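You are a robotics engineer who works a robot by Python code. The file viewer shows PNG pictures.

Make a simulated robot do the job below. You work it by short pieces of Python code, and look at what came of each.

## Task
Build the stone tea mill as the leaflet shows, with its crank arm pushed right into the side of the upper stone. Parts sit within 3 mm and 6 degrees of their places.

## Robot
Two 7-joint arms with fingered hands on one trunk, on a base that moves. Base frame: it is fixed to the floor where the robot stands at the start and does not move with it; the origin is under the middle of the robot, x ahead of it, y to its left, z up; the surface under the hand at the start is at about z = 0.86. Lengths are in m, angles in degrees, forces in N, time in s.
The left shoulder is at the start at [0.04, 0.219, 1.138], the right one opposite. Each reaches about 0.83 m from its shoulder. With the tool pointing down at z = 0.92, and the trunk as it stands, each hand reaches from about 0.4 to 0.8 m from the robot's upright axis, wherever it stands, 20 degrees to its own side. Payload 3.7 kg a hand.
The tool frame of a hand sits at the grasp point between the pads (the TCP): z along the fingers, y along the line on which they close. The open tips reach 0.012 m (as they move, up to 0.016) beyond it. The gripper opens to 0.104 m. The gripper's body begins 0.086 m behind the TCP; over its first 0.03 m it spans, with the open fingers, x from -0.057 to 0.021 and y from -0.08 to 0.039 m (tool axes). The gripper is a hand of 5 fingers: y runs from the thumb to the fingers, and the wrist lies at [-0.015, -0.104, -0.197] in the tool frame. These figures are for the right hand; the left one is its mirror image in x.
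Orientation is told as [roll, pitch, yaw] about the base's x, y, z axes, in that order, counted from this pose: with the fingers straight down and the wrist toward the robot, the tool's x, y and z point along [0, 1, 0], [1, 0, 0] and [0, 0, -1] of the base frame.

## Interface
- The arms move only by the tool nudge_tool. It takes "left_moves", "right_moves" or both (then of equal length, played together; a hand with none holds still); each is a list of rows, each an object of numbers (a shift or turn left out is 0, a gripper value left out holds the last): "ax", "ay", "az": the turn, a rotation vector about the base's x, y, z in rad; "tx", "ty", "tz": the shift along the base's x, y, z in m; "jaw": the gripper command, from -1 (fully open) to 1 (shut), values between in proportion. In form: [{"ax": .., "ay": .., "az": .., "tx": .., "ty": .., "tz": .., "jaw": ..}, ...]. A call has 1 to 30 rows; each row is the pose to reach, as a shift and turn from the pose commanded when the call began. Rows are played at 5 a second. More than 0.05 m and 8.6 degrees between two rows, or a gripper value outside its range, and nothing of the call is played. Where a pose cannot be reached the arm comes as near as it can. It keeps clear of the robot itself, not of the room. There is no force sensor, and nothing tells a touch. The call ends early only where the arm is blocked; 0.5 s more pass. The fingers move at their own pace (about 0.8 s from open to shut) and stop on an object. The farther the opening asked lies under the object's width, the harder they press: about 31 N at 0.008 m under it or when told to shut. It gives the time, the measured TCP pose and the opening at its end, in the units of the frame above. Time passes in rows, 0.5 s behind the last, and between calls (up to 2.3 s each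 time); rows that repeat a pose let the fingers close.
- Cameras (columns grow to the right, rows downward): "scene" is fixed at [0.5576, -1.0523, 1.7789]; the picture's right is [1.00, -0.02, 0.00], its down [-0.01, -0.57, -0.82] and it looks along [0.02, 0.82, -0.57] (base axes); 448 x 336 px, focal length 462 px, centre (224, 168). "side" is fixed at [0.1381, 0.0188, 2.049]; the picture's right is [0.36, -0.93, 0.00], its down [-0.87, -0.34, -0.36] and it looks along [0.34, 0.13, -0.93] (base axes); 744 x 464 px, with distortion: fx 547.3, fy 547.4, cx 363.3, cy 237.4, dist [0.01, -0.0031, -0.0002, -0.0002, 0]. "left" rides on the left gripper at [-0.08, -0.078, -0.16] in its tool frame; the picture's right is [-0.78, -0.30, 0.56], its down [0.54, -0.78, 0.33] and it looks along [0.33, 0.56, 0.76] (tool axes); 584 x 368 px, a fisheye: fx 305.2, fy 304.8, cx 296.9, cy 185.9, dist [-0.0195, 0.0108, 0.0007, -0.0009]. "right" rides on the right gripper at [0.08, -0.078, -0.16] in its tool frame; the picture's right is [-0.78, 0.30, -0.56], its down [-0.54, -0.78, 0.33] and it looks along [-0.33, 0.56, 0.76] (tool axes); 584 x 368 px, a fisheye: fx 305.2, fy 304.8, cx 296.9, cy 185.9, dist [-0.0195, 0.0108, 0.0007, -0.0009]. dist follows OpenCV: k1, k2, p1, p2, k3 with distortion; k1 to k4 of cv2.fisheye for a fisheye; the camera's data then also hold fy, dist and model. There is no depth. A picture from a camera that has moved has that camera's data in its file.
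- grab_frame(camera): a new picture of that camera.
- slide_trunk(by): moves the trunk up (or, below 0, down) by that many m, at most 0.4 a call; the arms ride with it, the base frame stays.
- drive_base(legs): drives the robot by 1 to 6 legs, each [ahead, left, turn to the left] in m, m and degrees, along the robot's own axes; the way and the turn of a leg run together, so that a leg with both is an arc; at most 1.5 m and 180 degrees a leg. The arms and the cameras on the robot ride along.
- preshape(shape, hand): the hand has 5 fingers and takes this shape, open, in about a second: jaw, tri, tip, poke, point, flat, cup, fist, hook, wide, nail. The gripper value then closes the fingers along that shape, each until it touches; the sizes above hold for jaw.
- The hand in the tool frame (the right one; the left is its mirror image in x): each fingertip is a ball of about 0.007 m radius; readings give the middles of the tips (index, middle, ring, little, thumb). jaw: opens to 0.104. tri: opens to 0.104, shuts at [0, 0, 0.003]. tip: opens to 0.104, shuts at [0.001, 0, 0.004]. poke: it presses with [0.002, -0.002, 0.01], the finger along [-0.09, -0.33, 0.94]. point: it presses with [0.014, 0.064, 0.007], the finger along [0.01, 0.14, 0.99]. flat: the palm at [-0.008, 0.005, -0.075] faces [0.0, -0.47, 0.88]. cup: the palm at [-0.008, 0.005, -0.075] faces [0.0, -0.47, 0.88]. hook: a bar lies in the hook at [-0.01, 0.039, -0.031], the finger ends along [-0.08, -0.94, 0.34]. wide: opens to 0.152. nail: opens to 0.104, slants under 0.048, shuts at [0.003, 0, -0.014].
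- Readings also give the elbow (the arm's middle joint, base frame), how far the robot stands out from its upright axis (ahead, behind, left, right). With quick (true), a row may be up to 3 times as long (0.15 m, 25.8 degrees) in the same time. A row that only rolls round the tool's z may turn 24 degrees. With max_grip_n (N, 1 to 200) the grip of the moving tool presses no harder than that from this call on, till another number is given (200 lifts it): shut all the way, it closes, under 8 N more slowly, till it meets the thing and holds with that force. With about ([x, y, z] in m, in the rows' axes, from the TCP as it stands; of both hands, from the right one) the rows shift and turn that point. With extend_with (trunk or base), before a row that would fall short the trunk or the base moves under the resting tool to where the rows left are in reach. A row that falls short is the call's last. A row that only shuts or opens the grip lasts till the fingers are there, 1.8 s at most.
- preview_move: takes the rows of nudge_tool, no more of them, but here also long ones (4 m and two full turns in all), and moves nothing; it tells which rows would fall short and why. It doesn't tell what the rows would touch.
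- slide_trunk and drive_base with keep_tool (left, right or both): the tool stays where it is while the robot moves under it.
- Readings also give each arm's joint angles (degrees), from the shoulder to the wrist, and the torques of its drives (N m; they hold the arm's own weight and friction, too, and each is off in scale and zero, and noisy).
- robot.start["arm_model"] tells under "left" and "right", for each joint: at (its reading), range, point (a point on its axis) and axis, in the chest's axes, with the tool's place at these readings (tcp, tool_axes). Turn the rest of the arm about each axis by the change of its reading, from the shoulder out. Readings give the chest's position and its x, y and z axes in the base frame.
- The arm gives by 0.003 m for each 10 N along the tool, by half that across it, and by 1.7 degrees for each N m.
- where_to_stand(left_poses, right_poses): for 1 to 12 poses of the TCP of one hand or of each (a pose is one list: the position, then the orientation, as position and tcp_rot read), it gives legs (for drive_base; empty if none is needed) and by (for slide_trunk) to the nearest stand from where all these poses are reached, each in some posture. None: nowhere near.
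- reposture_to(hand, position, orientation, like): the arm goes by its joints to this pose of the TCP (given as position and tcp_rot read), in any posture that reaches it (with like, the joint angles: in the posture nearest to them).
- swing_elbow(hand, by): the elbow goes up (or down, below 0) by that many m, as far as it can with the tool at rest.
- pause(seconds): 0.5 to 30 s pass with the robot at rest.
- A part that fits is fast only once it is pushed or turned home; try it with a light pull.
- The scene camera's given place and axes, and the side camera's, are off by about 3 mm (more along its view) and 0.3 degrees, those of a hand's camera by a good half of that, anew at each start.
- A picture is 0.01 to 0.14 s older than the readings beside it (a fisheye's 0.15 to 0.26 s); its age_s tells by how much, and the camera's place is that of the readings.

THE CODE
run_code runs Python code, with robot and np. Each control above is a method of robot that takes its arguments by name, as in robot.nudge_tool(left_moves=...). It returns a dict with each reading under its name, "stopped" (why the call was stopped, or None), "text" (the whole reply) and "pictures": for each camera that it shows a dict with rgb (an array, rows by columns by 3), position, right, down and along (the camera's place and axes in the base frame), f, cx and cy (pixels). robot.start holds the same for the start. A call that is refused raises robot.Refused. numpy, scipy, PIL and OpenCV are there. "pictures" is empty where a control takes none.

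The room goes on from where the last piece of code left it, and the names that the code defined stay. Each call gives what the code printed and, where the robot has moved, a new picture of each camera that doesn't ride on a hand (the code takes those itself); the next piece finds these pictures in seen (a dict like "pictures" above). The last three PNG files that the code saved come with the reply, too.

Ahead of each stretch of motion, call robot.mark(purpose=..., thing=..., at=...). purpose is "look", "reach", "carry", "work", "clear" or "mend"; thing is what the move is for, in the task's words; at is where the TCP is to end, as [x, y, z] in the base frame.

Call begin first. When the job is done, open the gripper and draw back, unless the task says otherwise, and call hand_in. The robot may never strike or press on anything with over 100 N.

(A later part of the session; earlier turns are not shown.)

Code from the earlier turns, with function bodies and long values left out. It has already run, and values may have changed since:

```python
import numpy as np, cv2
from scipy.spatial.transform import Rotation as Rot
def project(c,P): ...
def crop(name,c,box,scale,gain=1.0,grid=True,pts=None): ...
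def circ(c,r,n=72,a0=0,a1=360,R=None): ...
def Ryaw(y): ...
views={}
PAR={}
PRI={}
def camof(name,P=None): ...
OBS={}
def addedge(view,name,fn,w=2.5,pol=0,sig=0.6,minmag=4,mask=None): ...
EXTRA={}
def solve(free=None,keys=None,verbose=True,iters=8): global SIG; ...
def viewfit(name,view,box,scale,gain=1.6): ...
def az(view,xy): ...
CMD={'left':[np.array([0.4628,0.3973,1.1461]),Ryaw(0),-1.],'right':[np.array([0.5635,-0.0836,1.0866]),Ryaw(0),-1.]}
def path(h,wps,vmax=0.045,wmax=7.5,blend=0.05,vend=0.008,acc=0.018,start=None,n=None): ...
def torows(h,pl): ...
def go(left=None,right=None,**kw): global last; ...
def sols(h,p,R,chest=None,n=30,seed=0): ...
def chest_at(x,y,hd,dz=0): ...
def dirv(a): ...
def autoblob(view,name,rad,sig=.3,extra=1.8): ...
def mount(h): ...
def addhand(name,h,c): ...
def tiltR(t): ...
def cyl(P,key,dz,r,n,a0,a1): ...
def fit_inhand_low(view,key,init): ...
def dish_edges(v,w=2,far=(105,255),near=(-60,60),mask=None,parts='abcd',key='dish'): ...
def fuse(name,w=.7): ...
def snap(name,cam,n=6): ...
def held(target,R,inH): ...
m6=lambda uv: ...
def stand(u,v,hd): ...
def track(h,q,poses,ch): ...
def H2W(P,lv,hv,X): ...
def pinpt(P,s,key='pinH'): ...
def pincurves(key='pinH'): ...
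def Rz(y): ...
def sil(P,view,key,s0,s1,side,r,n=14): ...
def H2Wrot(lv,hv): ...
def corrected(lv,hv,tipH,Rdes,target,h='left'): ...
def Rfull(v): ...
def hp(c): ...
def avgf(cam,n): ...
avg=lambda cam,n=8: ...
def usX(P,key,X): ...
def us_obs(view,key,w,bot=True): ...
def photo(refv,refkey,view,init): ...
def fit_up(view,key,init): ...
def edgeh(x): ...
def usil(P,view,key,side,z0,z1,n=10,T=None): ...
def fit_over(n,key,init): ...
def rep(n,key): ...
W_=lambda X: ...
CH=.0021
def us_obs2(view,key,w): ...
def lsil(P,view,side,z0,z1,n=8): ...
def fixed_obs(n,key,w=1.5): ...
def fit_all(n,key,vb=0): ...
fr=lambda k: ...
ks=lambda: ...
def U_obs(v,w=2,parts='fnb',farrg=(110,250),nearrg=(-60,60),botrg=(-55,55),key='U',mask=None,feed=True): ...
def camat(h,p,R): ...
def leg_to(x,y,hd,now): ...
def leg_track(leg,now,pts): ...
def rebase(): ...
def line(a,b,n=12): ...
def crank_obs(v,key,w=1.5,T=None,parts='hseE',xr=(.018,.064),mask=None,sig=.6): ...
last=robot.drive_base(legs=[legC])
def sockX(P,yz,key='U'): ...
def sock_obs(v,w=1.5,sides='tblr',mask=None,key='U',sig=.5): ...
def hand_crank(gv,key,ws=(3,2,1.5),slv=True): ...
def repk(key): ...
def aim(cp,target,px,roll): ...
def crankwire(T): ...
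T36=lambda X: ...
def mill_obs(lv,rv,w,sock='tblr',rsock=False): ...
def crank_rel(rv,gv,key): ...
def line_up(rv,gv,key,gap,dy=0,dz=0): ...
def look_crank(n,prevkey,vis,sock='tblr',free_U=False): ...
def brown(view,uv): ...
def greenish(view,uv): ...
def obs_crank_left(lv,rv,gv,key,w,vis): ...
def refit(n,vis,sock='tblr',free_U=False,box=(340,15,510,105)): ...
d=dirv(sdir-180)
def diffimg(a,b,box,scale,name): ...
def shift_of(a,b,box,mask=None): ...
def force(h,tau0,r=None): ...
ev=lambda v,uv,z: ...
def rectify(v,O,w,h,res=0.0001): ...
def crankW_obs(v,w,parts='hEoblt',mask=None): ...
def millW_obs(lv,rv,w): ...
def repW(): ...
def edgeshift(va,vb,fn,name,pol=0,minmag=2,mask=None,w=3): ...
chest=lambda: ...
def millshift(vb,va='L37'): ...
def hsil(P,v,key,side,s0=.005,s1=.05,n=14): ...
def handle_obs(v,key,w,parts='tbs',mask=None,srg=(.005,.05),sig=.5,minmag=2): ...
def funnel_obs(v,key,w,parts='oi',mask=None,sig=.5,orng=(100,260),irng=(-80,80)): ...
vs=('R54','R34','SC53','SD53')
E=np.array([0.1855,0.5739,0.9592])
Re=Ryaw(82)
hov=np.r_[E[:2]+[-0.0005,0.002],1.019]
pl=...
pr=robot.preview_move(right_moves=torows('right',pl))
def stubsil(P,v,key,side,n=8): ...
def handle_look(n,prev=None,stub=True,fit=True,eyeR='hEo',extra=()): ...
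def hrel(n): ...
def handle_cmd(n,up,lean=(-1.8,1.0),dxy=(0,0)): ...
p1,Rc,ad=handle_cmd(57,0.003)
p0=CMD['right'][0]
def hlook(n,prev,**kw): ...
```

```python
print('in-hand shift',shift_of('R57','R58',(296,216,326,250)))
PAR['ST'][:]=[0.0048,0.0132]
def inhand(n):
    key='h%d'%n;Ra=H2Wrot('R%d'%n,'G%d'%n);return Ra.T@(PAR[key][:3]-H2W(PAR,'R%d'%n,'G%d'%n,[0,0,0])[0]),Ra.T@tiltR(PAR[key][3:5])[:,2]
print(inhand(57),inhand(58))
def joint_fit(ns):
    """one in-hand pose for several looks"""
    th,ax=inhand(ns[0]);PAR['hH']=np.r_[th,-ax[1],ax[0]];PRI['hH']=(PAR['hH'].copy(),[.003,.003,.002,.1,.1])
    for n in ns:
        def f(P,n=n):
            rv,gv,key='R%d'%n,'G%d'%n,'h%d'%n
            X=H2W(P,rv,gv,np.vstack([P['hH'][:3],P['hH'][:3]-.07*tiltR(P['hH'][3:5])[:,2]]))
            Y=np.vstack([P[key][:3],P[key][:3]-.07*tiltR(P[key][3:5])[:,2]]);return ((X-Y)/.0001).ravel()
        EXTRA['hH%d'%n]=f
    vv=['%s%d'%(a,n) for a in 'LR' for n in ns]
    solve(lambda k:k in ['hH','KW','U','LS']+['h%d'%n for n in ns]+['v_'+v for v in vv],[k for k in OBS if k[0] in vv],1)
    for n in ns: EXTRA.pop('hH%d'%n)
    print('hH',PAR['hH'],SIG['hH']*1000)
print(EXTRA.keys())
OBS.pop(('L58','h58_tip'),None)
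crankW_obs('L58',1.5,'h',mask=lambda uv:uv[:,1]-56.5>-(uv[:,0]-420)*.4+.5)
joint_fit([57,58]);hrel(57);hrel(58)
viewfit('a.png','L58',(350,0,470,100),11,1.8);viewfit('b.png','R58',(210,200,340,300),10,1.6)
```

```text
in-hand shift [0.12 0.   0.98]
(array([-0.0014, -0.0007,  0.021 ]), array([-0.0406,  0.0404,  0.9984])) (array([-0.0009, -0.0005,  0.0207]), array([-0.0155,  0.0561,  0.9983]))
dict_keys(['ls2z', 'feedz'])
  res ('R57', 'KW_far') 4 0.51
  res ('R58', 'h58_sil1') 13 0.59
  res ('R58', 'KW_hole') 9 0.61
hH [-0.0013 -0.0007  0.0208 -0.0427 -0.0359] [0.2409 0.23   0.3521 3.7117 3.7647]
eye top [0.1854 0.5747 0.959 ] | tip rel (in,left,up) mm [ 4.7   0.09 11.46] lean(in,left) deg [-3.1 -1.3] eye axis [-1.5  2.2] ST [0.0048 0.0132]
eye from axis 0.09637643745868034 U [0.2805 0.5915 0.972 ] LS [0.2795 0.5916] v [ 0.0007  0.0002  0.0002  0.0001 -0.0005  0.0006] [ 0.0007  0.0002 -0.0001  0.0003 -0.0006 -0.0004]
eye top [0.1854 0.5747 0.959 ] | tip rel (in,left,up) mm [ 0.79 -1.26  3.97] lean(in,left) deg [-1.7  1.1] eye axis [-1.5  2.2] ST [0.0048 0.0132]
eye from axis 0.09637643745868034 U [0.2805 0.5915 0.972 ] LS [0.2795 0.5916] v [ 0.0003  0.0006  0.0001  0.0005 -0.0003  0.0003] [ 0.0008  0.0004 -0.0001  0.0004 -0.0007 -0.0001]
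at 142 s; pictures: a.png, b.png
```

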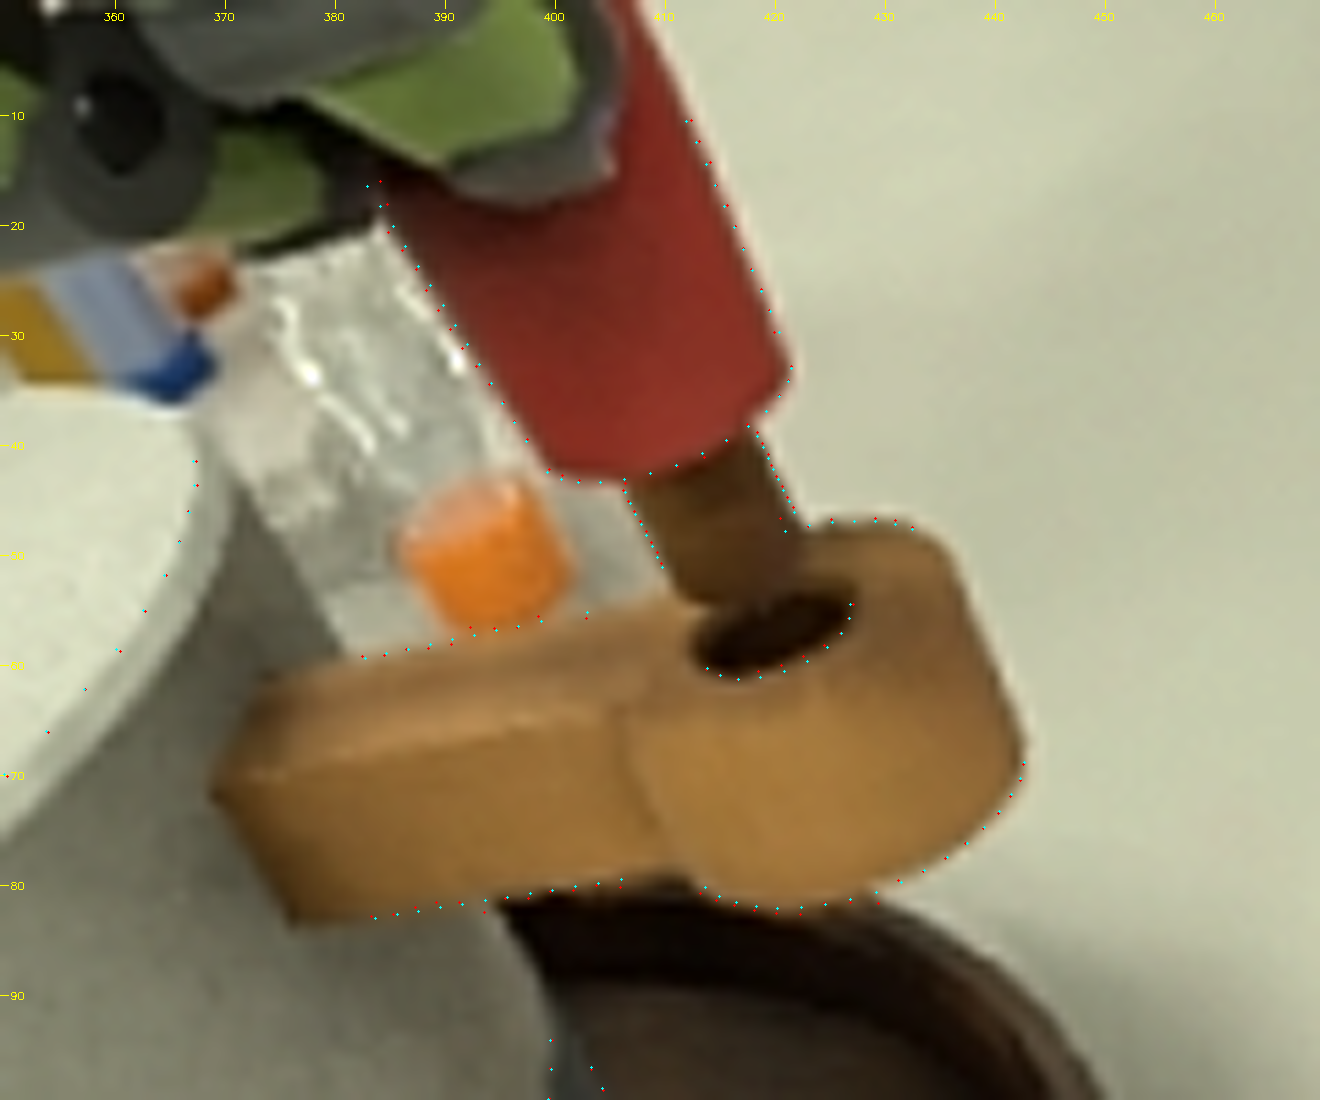

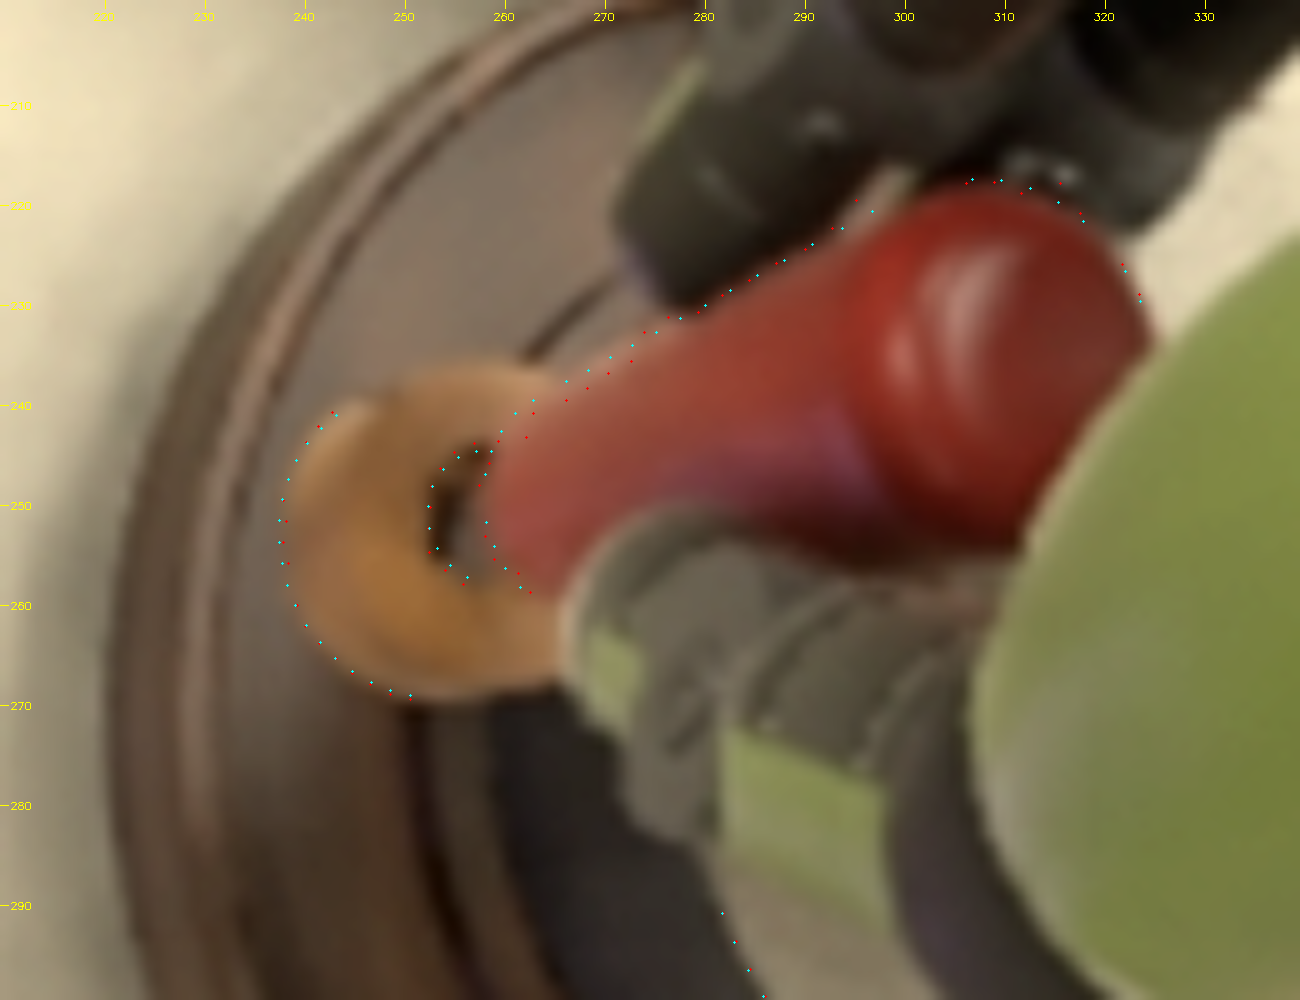

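```python
p1,Rc,ad=handle_cmd(58,0.0018,lean=(-1.7,1.3),dxy=(0.0,0.0001));print((p1-CMD['right'][0])*1000)
tau2=np.array(last['right_joint torques'])
robot.mark(purpose='carry',thing="red handle, into the crank arm's eye",at=list(map(float,p1-ad*0.005)))
r=go(right=[(p1,Rc,0.84),(p1-ad*0.002,Rc,0.84),(p1-ad*0.005,Rc,0.84)])
print(force('right',tau2)[0],last['right_fingertips'])
c=snap('R59','right',10);addhand('G59','right',c);snap('L59','left',10)
print('in-hand shift',shift_of('R58','R59',(296,216,326,250)),'eye',shift_of('L58','L59',(425,60,447,86)))
crop('a.png',views['L59']['c'],(350,0,470,100),11,1.8);crop('b.png',c,(210,200,340,300),10,1.6)
```

```text
eye top [0.1854 0.5747 0.959 ] | tip rel (in,left,up) mm [ 0.79 -1.26  3.97] lean(in,left) deg [-1.7  1.1] eye axis [-1.5  2.2] ST [0.0048 0.0132]
eye from axis 0.09637643745868034 U [0.2805 0.5915 0.972 ] LS [0.2795 0.5916] v [ 0.0003  0.0006  0.0001  0.0005 -0.0003  0.0003] [ 0.0008  0.0004 -0.0001  0.0004 -0.0007 -0.0001]
[-1.1216  1.3985 -2.1757]
t 142.9 stopped: None
right [0.1806 0.5754 1.0031] [0.4, 3.2, 81.8] gap 0.0152 err mm [ 0.4 -3.  -0.3] deg [-0.2  0.1 -0.1]
   q [89.4, 7.9, -76.4, 96.4, -115.2, 81.5, -129.3] tau [16.32, 0.45, 8.12, 0.91, -0.55, -0.53, 0.16] elbow [0.3622, 0.2578, 1.139]
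[ 0.0333 -1.0638  1.7778] [[0.0085, 0.0101, 0.0033], [-0.0089, 0.0129, 0.0039], [-0.025, -0.004, -0.0655], [-0.0373, -0.0064, -0.0709], [0.0008, -0.0147, 0.0018]]
in-hand shift [0.25 0.   0.96] eye [-0.12 -0.12  1.  ]
at 143 s; pictures: scene, side, a.png, b.png
```

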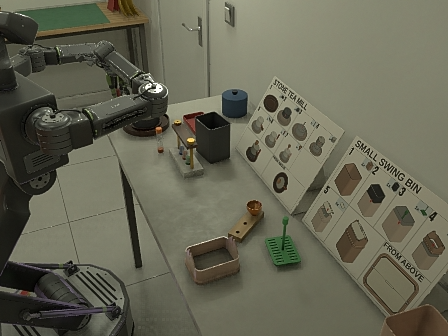

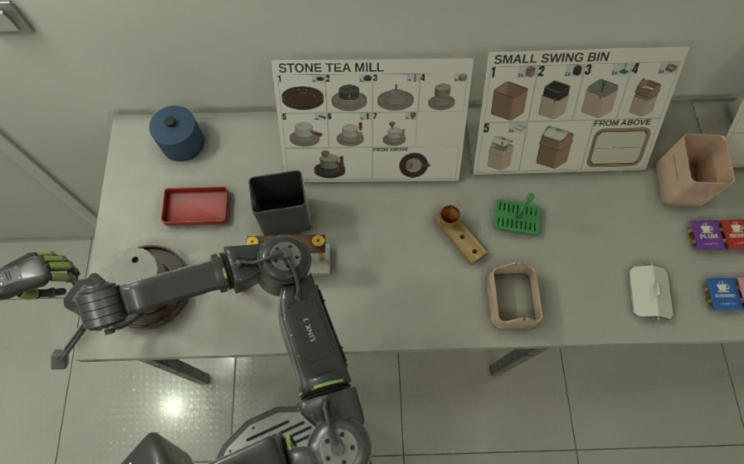

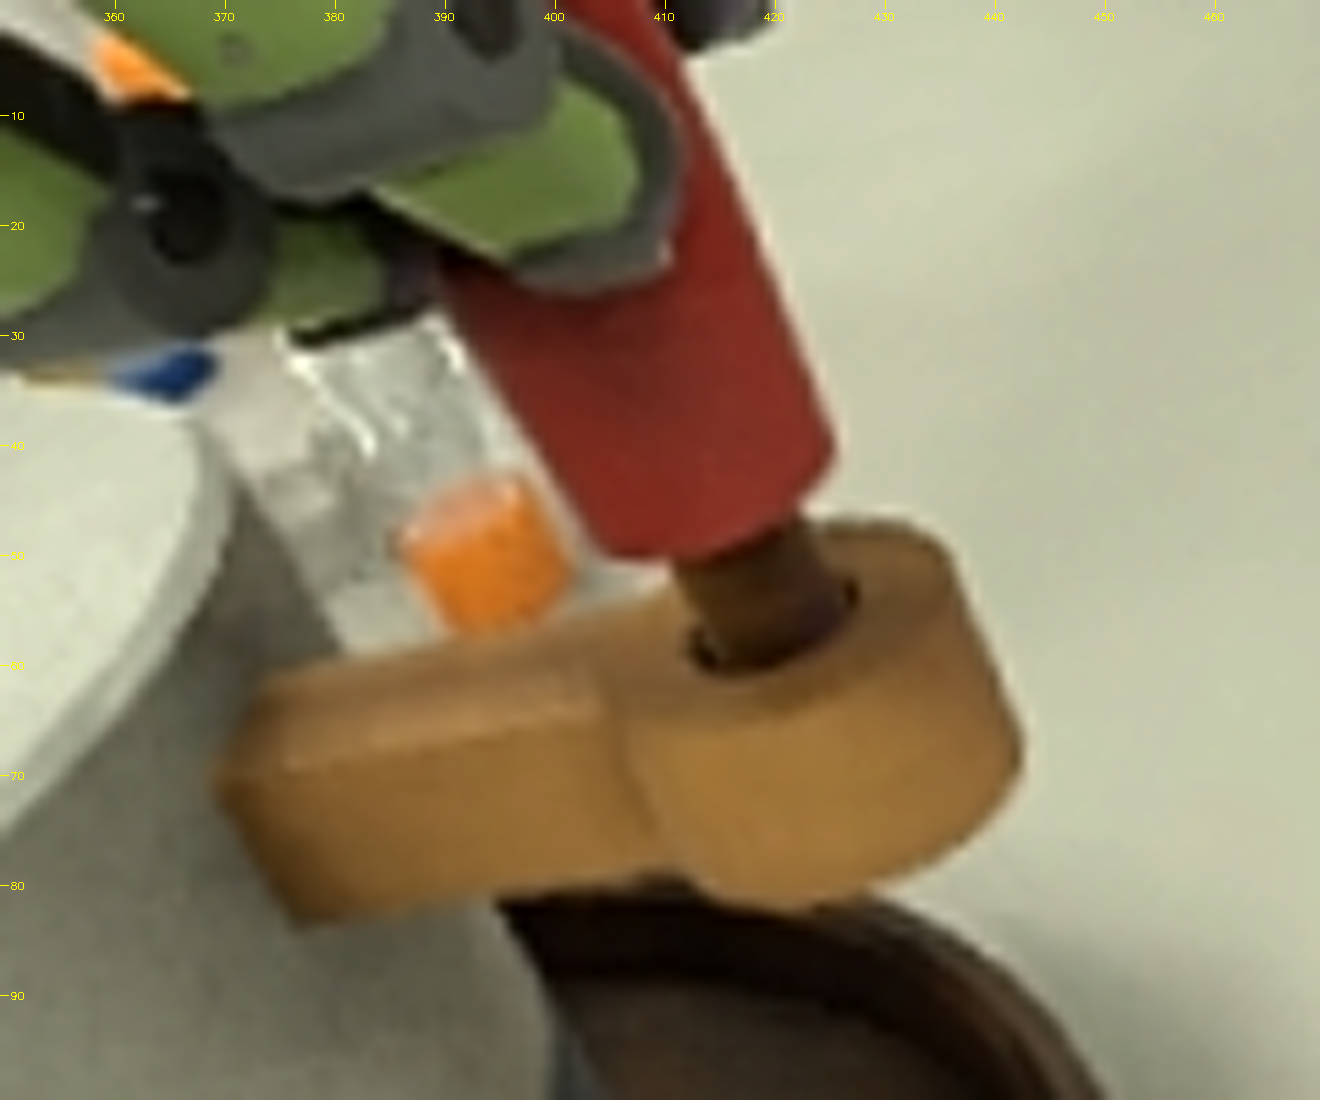

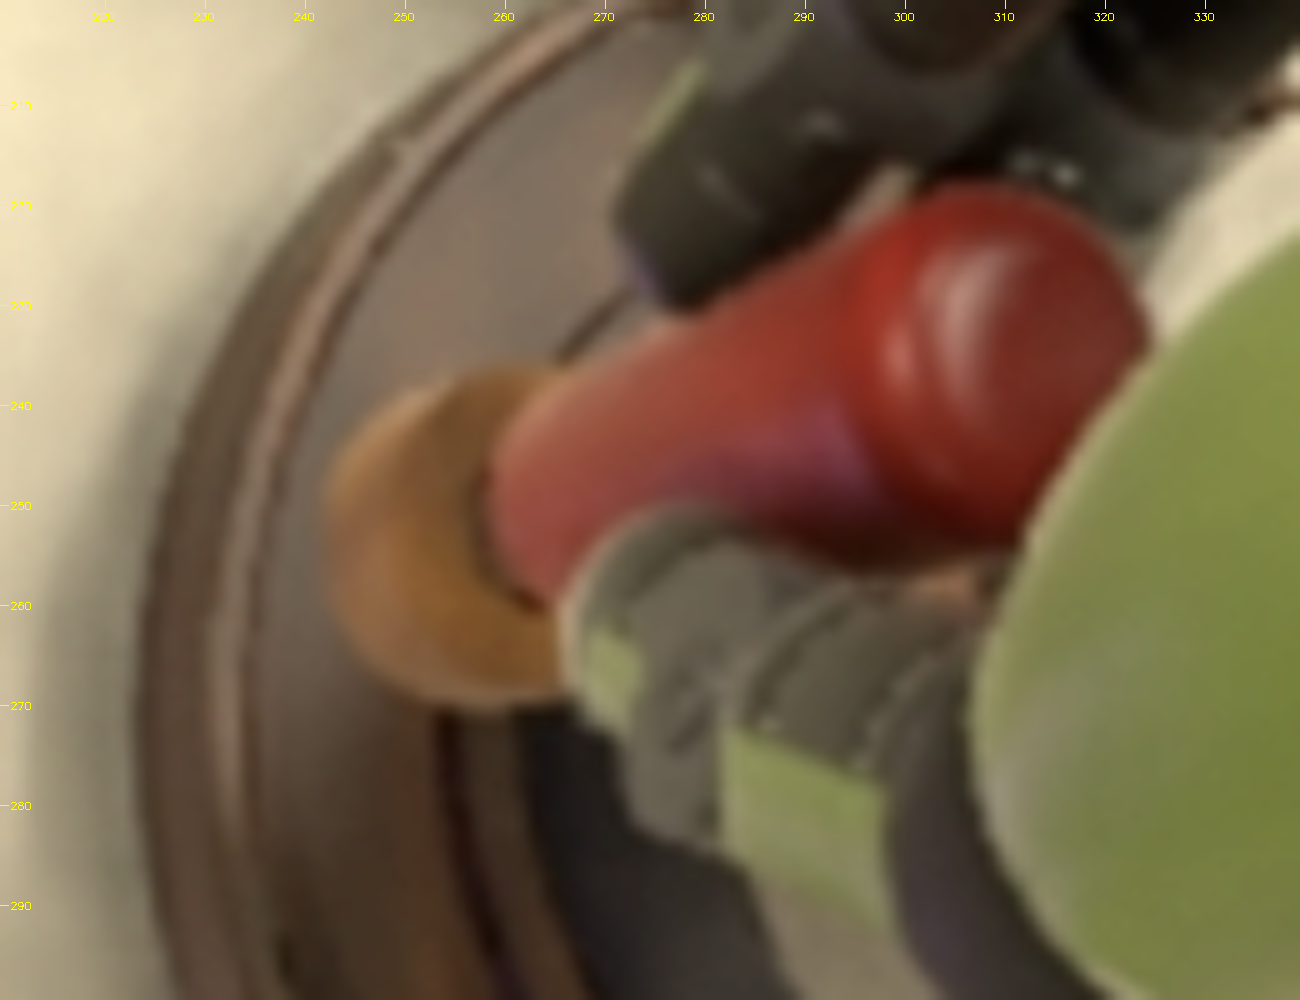

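```python
p0,Rc,_=CMD['right']
robot.mark(purpose='work',thing="press the red handle into the crank arm's eye",at=list(map(float,p0-ad*0.012)))
r=go(right=[(p0-ad*s+d*0.0003,Rc,0.84) for s in(0.003,0.007,0.010,0.012)])
print(force('right',tau2)[0],last['right_fingertips'])
c=snap('R60','right',10);addhand('G60','right',c);snap('L60','left',10)
print('in-hand shift',shift_of('R59','R60',(296,216,326,250)),'eye',shift_of('L59','L60',(425,66,447,86)))
crop('a.png',views['L60']['c'],(350,0,470,100),11,1.8);crop('b.png',c,(210,200,340,300),10,1.6)
```

```text
t 144.2 stopped: None
right [0.182  0.577  0.9938] [0.5, 3.1, 81.8] gap 0.0153 err mm [ 1.1 -1.2  2.4] deg [-0.1  0.1 -0.1]
   q [88.5, 8.1, -77.3, 96.7, -116.2, 80.5, -129.1] tau [14.5, 0.49, 6.62, 0.29, -0.4, -0.31, 0.15] elbow [0.3654, 0.2564, 1.1347]
[ 0.2598 -0.0759 -2.7985] [[0.008, 0.0103, 0.0028], [-0.0093, 0.0124, 0.0032], [-0.025, -0.004, -0.0655], [-0.0373, -0.0064, -0.0709], [0.0008, -0.0147, 0.0018]]
in-hand shift [0.   0.25 0.98] eye [0.38 1.   0.98]
at 144 s; pictures: scene, side, a.png, b.png
```

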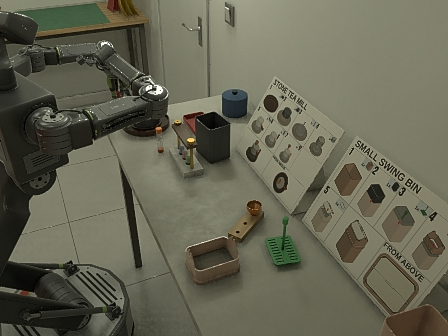

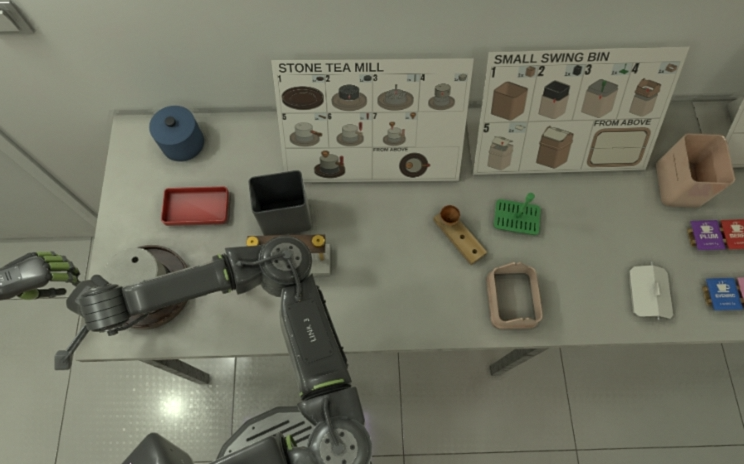

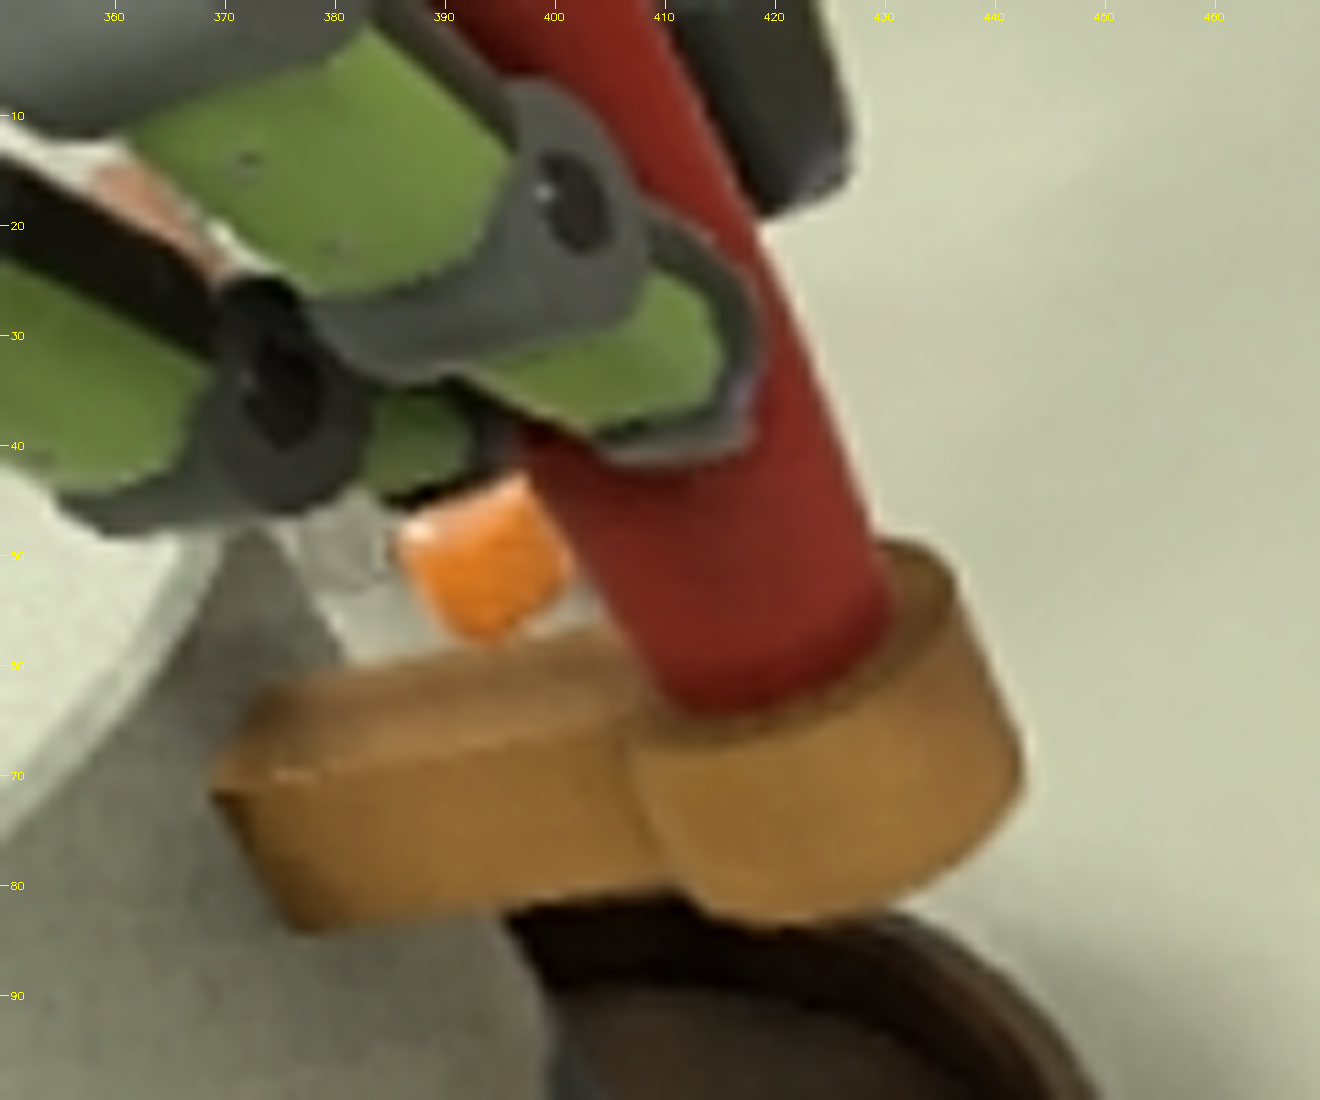

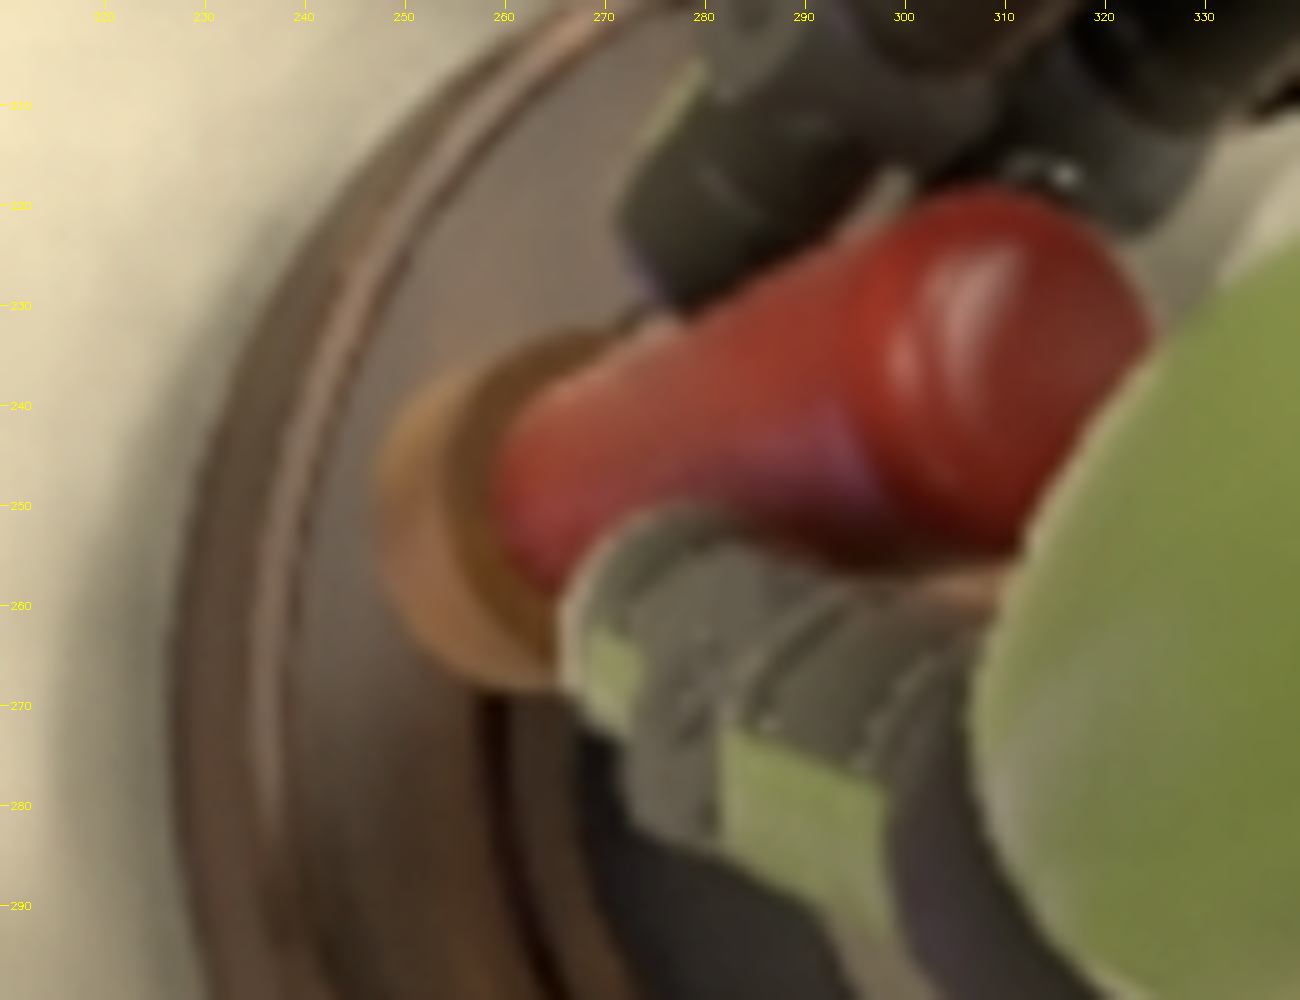

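```python
p0,Rc,_=CMD['right']
top=p0+ad*0.055
robot.mark(purpose='clear',thing='red handle',at=list(map(float,top)))
r=go(right=[(p0+ad*0.001,Rc,0.84),(p0+ad*0.001,Rc,0.25),(p0+ad*0.012,Rc,0.2),(p0+ad*0.035,Rc,0.15),(top,Rc,0.1)])
c=snap('R61','right',10);addhand('G61','right',c);snap('L61','left',10)
crop('a.png',views['L61']['c'],(260,0,480,190),6,1.8);crop('b.png',c,(190,180,370,368),6,1.6)
```

```text
t 146.4 stopped: None
right [0.1796 0.577  1.0476] [0.4, 3.1, 81.9] gap 0.0468 err mm [ 0.6 -2.2  1.3] deg [-0.1  0.  -0. ]
   q [93.7, 6.7, -72.7, 93.6, -110.7, 84.8, -131.3] tau [15.84, 0.44, 7.41, 0.5, -0.57, -0.5, 0.14] elbow [0.3586, 0.2606, 1.1616]
at 146 s; pictures: scene, side, a.png, b.png
```

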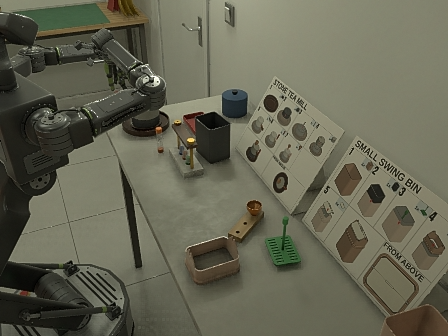

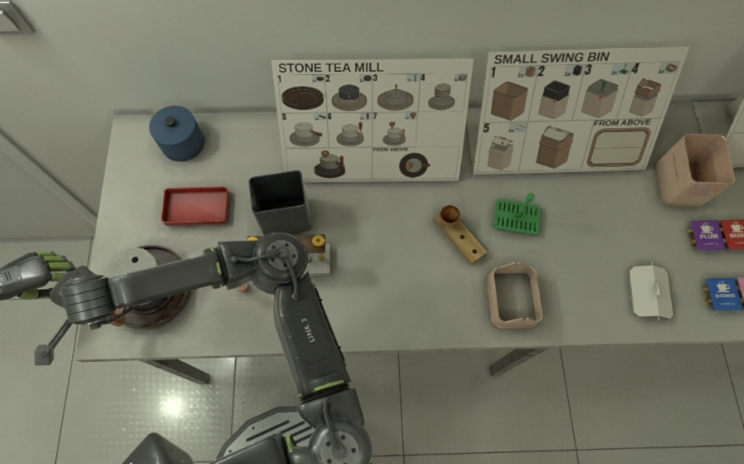

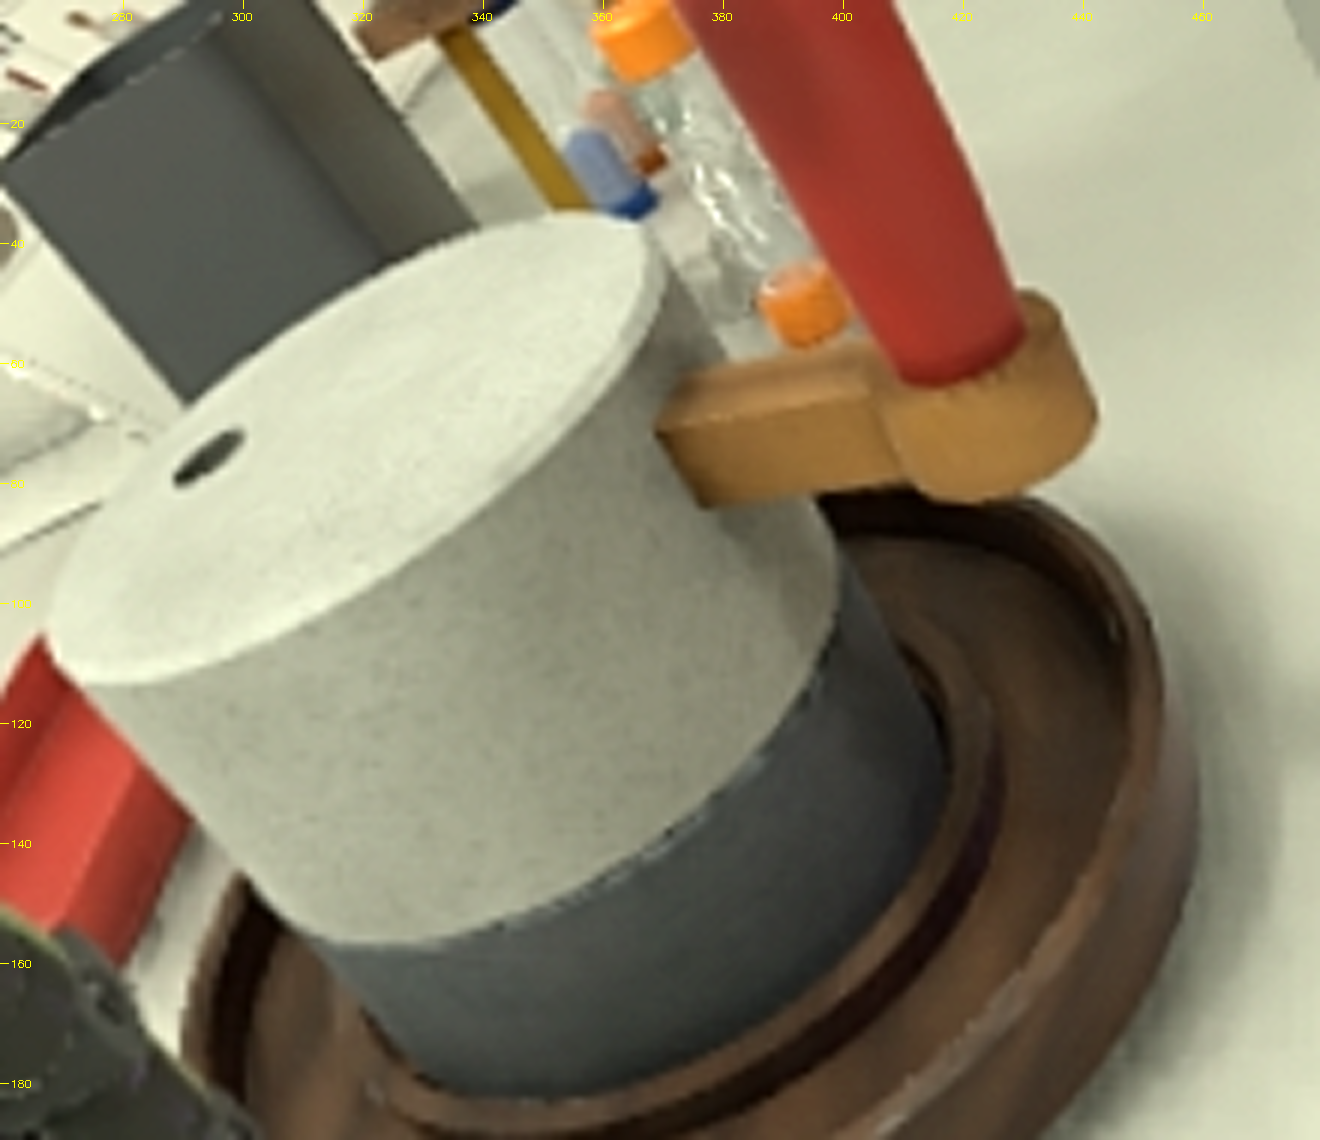

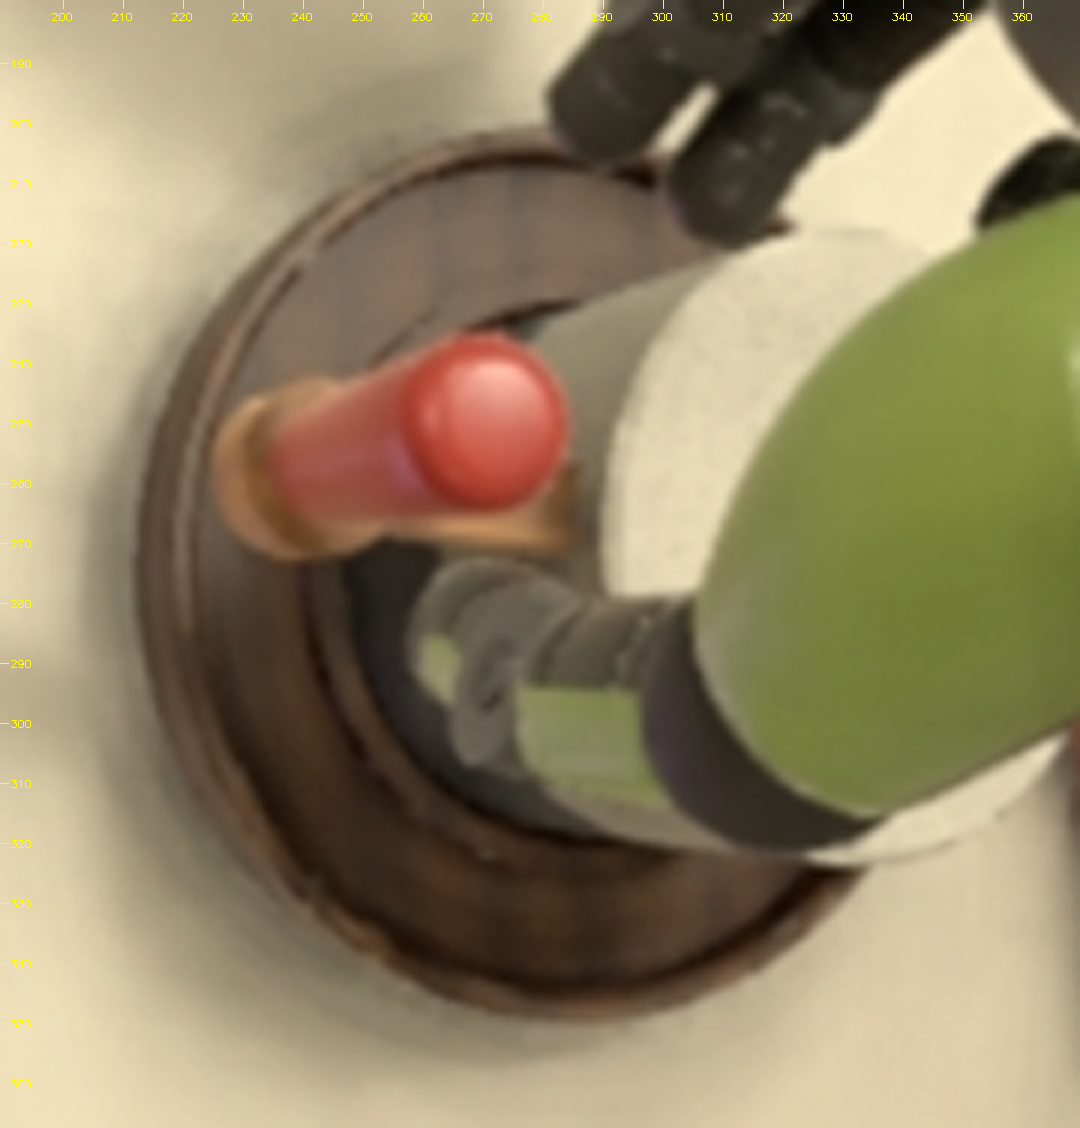

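```python
Et=usX(PAR,'KW',[0,0,PAR['KD'][2]])[0]
PAR['HW']=np.r_[Et+ad*0.056,-ad[1],ad[0]];PRI['HW']=(PAR['HW'].copy(),[.005,.005,.003,.1,.1])
for w in(3,2,1.5):
    handle_obs('L61','HW',w,'bs',srg=(.008,.054));handle_obs('R61','HW',w,'tbs',srg=(.003,.05))
    crankW_obs('L61',w,'ob');crankW_obs('R61',w,'ob',mask=lambda uv:(uv[:,0]<240)|(uv[:,1]>266))
    millW_obs('L61',None,w)
    for nm in('dish_bot','dish_rimfar'): OBS.pop(('L61',nm),None)
    b=az('R61',PAR['U'])-np.degrees(PAR['U'][5])
    addedge('R61','U_topn',lambda P:usX(P,'U',circ([0,0,0],.055-CH,24,b-80,b+10)),w,minmag=2,pol=-1,sig=.9,mask=lambda uv:uv[:,1]<276)
    for sd in(1,-1): addedge('R61','U_sil%d'%sd,lambda P,sd=sd:usil(P,'R61','U',sd,-.006,-.05),w,minmag=3,sig=.6)
    solve(lambda k:k in('HW','KW','U','LS','v_L61','v_R61'),[k for k in OBS if k[0] in('L61','R61')],w==1.5)
def repH():
    Rs=Rz(np.degrees(PAR['KW'][5]));ax=tiltR(PAR['HW'][3:5])[:,2];Et=usX(PAR,'KW',[0,0,PAR['KD'][2]])[0];foot=PAR['HW'][:3]-ax*PAR['HD'][2]
    print('handle foot rel eye top',np.round(Rs.T@(foot-Et)*1000,1),'lean',np.round(np.degrees(Rs.T@ax)[:2],1),'eye axis',np.round(np.degrees(Rs.T@Rfull(PAR['KW'][3:])[:,2])[:2],1))
repH();u=PAR['KW'][:3]-PAR['U'][:3];print('eye from axis',np.hypot(*u[:2]),u[2],PAR['U'],PAR['LS'][:2]);millshift('L61')
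# funnel band
PAR['F2']=PAR['F'].copy();PRI['F2']=(PAR['F'].copy(),[.003,.003,.0005,.03,.03]);PAR['FB']=np.array([0.009,0.0228,0.009]);PRI['FB']=(PAR['FB'].copy(),[.004,.001,.004])
for w in(3,2,1.5):
    for v,key in(('R55','F'),('R54','F'),('R56','F2')):
        a=az(v,PAR[key]);funnel_obs(v,key,w)
        addedge(v,key+'_bi',lambda P,key=key,a=a:cyl(P,key,-P['FB'][0],P['FD'][1]-.0003,12,a+140,a+215),w,sig=.6,minmag=2,pol=-1)
        addedge(v,key+'_bo',lambda P,key=key,a=a:cyl(P,key,-P['FB'][2],P['FB'][1],16,a-75,a+75),w,sig=.8,minmag=1.2)
    solve(lambda k:k in('F','F2','FB','FD'),[k for k in OBS if k[0] in vs+('R55','R56') and k[1][0]=='F'],0)
for k in('F','F2','FD','FB'): print(k,PAR[k],np.round(SIG[k]*1000,2))
viewfit('a.png','R55',(185,140,285,235),10,1.6);viewfit('b.png','R61',(210,210,340,300),9,1.6)
```

```text
res ('R61', 'HW_sil1') 9 0.6
  res ('R61', 'KW_barb') 12 0.68
  res ('R61', 'U_topn') 11 1.75
  res ('R61', 'U_sil1') 9 0.75
handle foot rel eye top [-0.1  0.5  1.1] lean [-1.  -0.5] eye axis [-2.7  1.9]
eye from axis 0.0962316613840499 -0.02023355980509356 [ 0.2802  0.592   0.9721 -0.0005 -0.0005  0.1759] [0.2789 0.5921]
L61 {'Ubot': array([ 2.12, -0.15]), 'Ufar': array([ 1.74, -0.15]), 'ringin': array([0.28, 0.11]), 'ringout': array([0.29, 0.19]), 'LS1': np.float64(1.2), 'LS-1': np.float64(1.29)}
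F [ 0.6711  0.0171  0.9117 -0.0149  0.0104] [0.11 0.08 0.25 6.89 7.61]
F2 [ 0.6704  0.0183  0.9117 -0.0155  0.0018] [ 0.19  0.15  0.43 10.64 10.37]
FD [0.0219 0.0216] [0.11 0.09]
FB [0.0109 0.0208 0.0178] [0.42 0.35 1.12]
at 146 s; pictures: a.png, b.png
```

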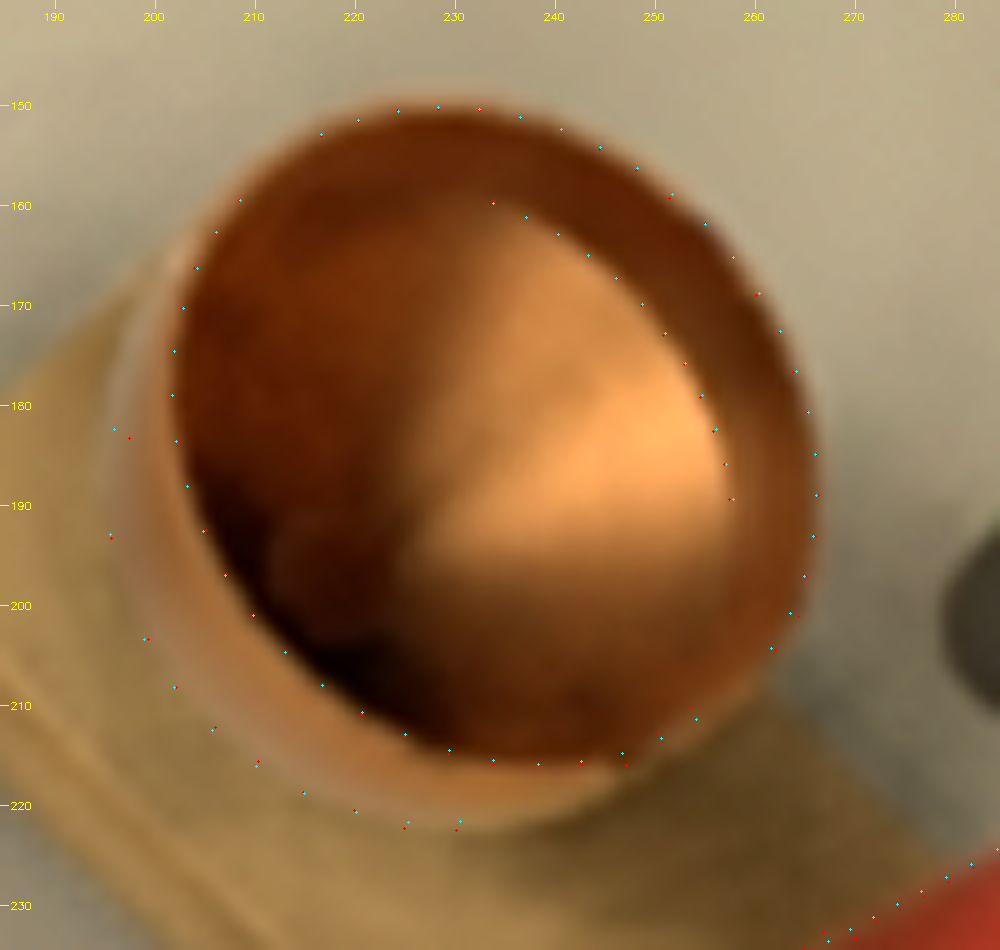

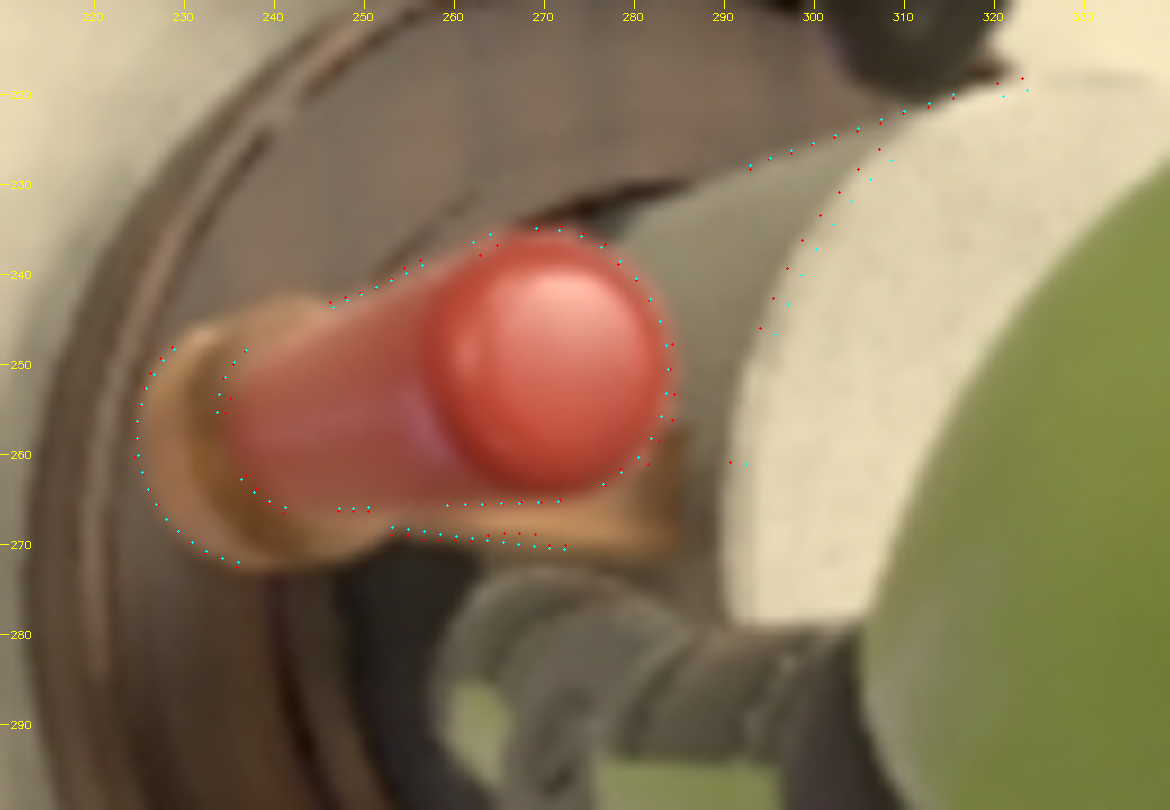

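```python
p0,Rc,_=CMD['right'];Fc=PAR['F2'][:3].copy();Rf=Ryaw(-10)
pre=np.r_[Fc[:2]+[-0.0012,0.002],0.945]
pl=path('right',[(np.r_[p0[:2]+[0.02,-0.025],1.08],Ryaw(77),0.05),(np.array([0.46,0.25,1.08]),Ryaw(30),-0.1),(np.r_[pre[:2]+[-0.015,0.015],1.02],Ryaw(-7),-0.3),(pre,Rf,-0.3)],blend=0.06,vmax=0.048)
print(len(pl));pr=robot.preview_move(right_moves=torows('right',pl));print(pr['text'][:100]);print(np.round([p for p,R,j in pl],3))
if pr['text'].startswith('every row'):
    robot.mark(purpose='reach',thing='copper funnel',at=list(map(float,pre)))
    r=go(right=pl)
    c=snap('R62','right',10);addhand('G62','right',c);snap('SC62','scene',6)
    for w in(4,2,1.5):
        funnel_obs('R62','F2',w,mask=lambda uv:uv[:,1]<275);solve(lambda k:k in('F2','v_R62'),[k for k in OBS if k[0] in('R56','R62') and k[1][:2]=='F2'],0)
    pn=H2W(PAR,'R62','G62',[0,0,0])[0];print(PAR['F2'],'hand',pn,'funnel in hand',H2Wrot('R62','G62').T@(PAR['F2'][:3]-pn)*1000,last['right_fingertips'])
    viewfit('a.png','R62',(190,160,370,340),7,1.6)
```

```text
20
every row is in reach
right fingertips at the last pose, as now bent (base frame): [[0.701, 0.022, 0
[[0.187 0.57  1.059]
 [0.204 0.549 1.076]
 [0.233 0.515 1.08 ]
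 [0.263 0.48  1.08 ]
 [0.293 0.445 1.08 ]
 [0.323 0.41  1.08 ]
 [0.353 0.374 1.08 ]
 [0.383 0.339 1.08 ]
 [0.413 0.304 1.08 ]
 [0.444 0.269 1.079]
 [0.474 0.235 1.074]
 [0.504 0.201 1.066]
 [0.535 0.168 1.057]
 [0.565 0.134 1.048]
 [0.595 0.1   1.038]
 [0.625 0.067 1.028]
 [0.649 0.042 1.007]
 [0.663 0.027 0.976]
 [0.668 0.022 0.952]
 [0.669 0.02  0.945]]
t 151.5 stopped: None
right [0.6705 0.0179 0.9453] [0.1, -0.1, -9.7] gap 0.0648 err mm [ 1.3 -2.4  0.3] deg [ 0.1 -0.1  0.3]
   q [69.5, 94.4, -70.1, 95.2, -120.7, 69.5, -118.1] tau [7.46, 5.87, 8.16, 0.53, -0.63, -0.24, 0.19] elbow [0.3452, -0.1755, 1.149]
[ 0.6703  0.0183  0.9119 -0.017   0.005 ] hand [0.67   0.0179 0.9443] funnel in hand [  0.2575   0.4342 -32.3474] [[0.0084, 0.0399, 0.0042], [-0.009, 0.0413, 0.0029], [-0.0251, -0.0073, -0.0557], [-0.0366, -0.0081, -0.0627], [-0.0014, -0.0407, 0.0038]]
at 152 s; pictures: scene, side, a.png
```

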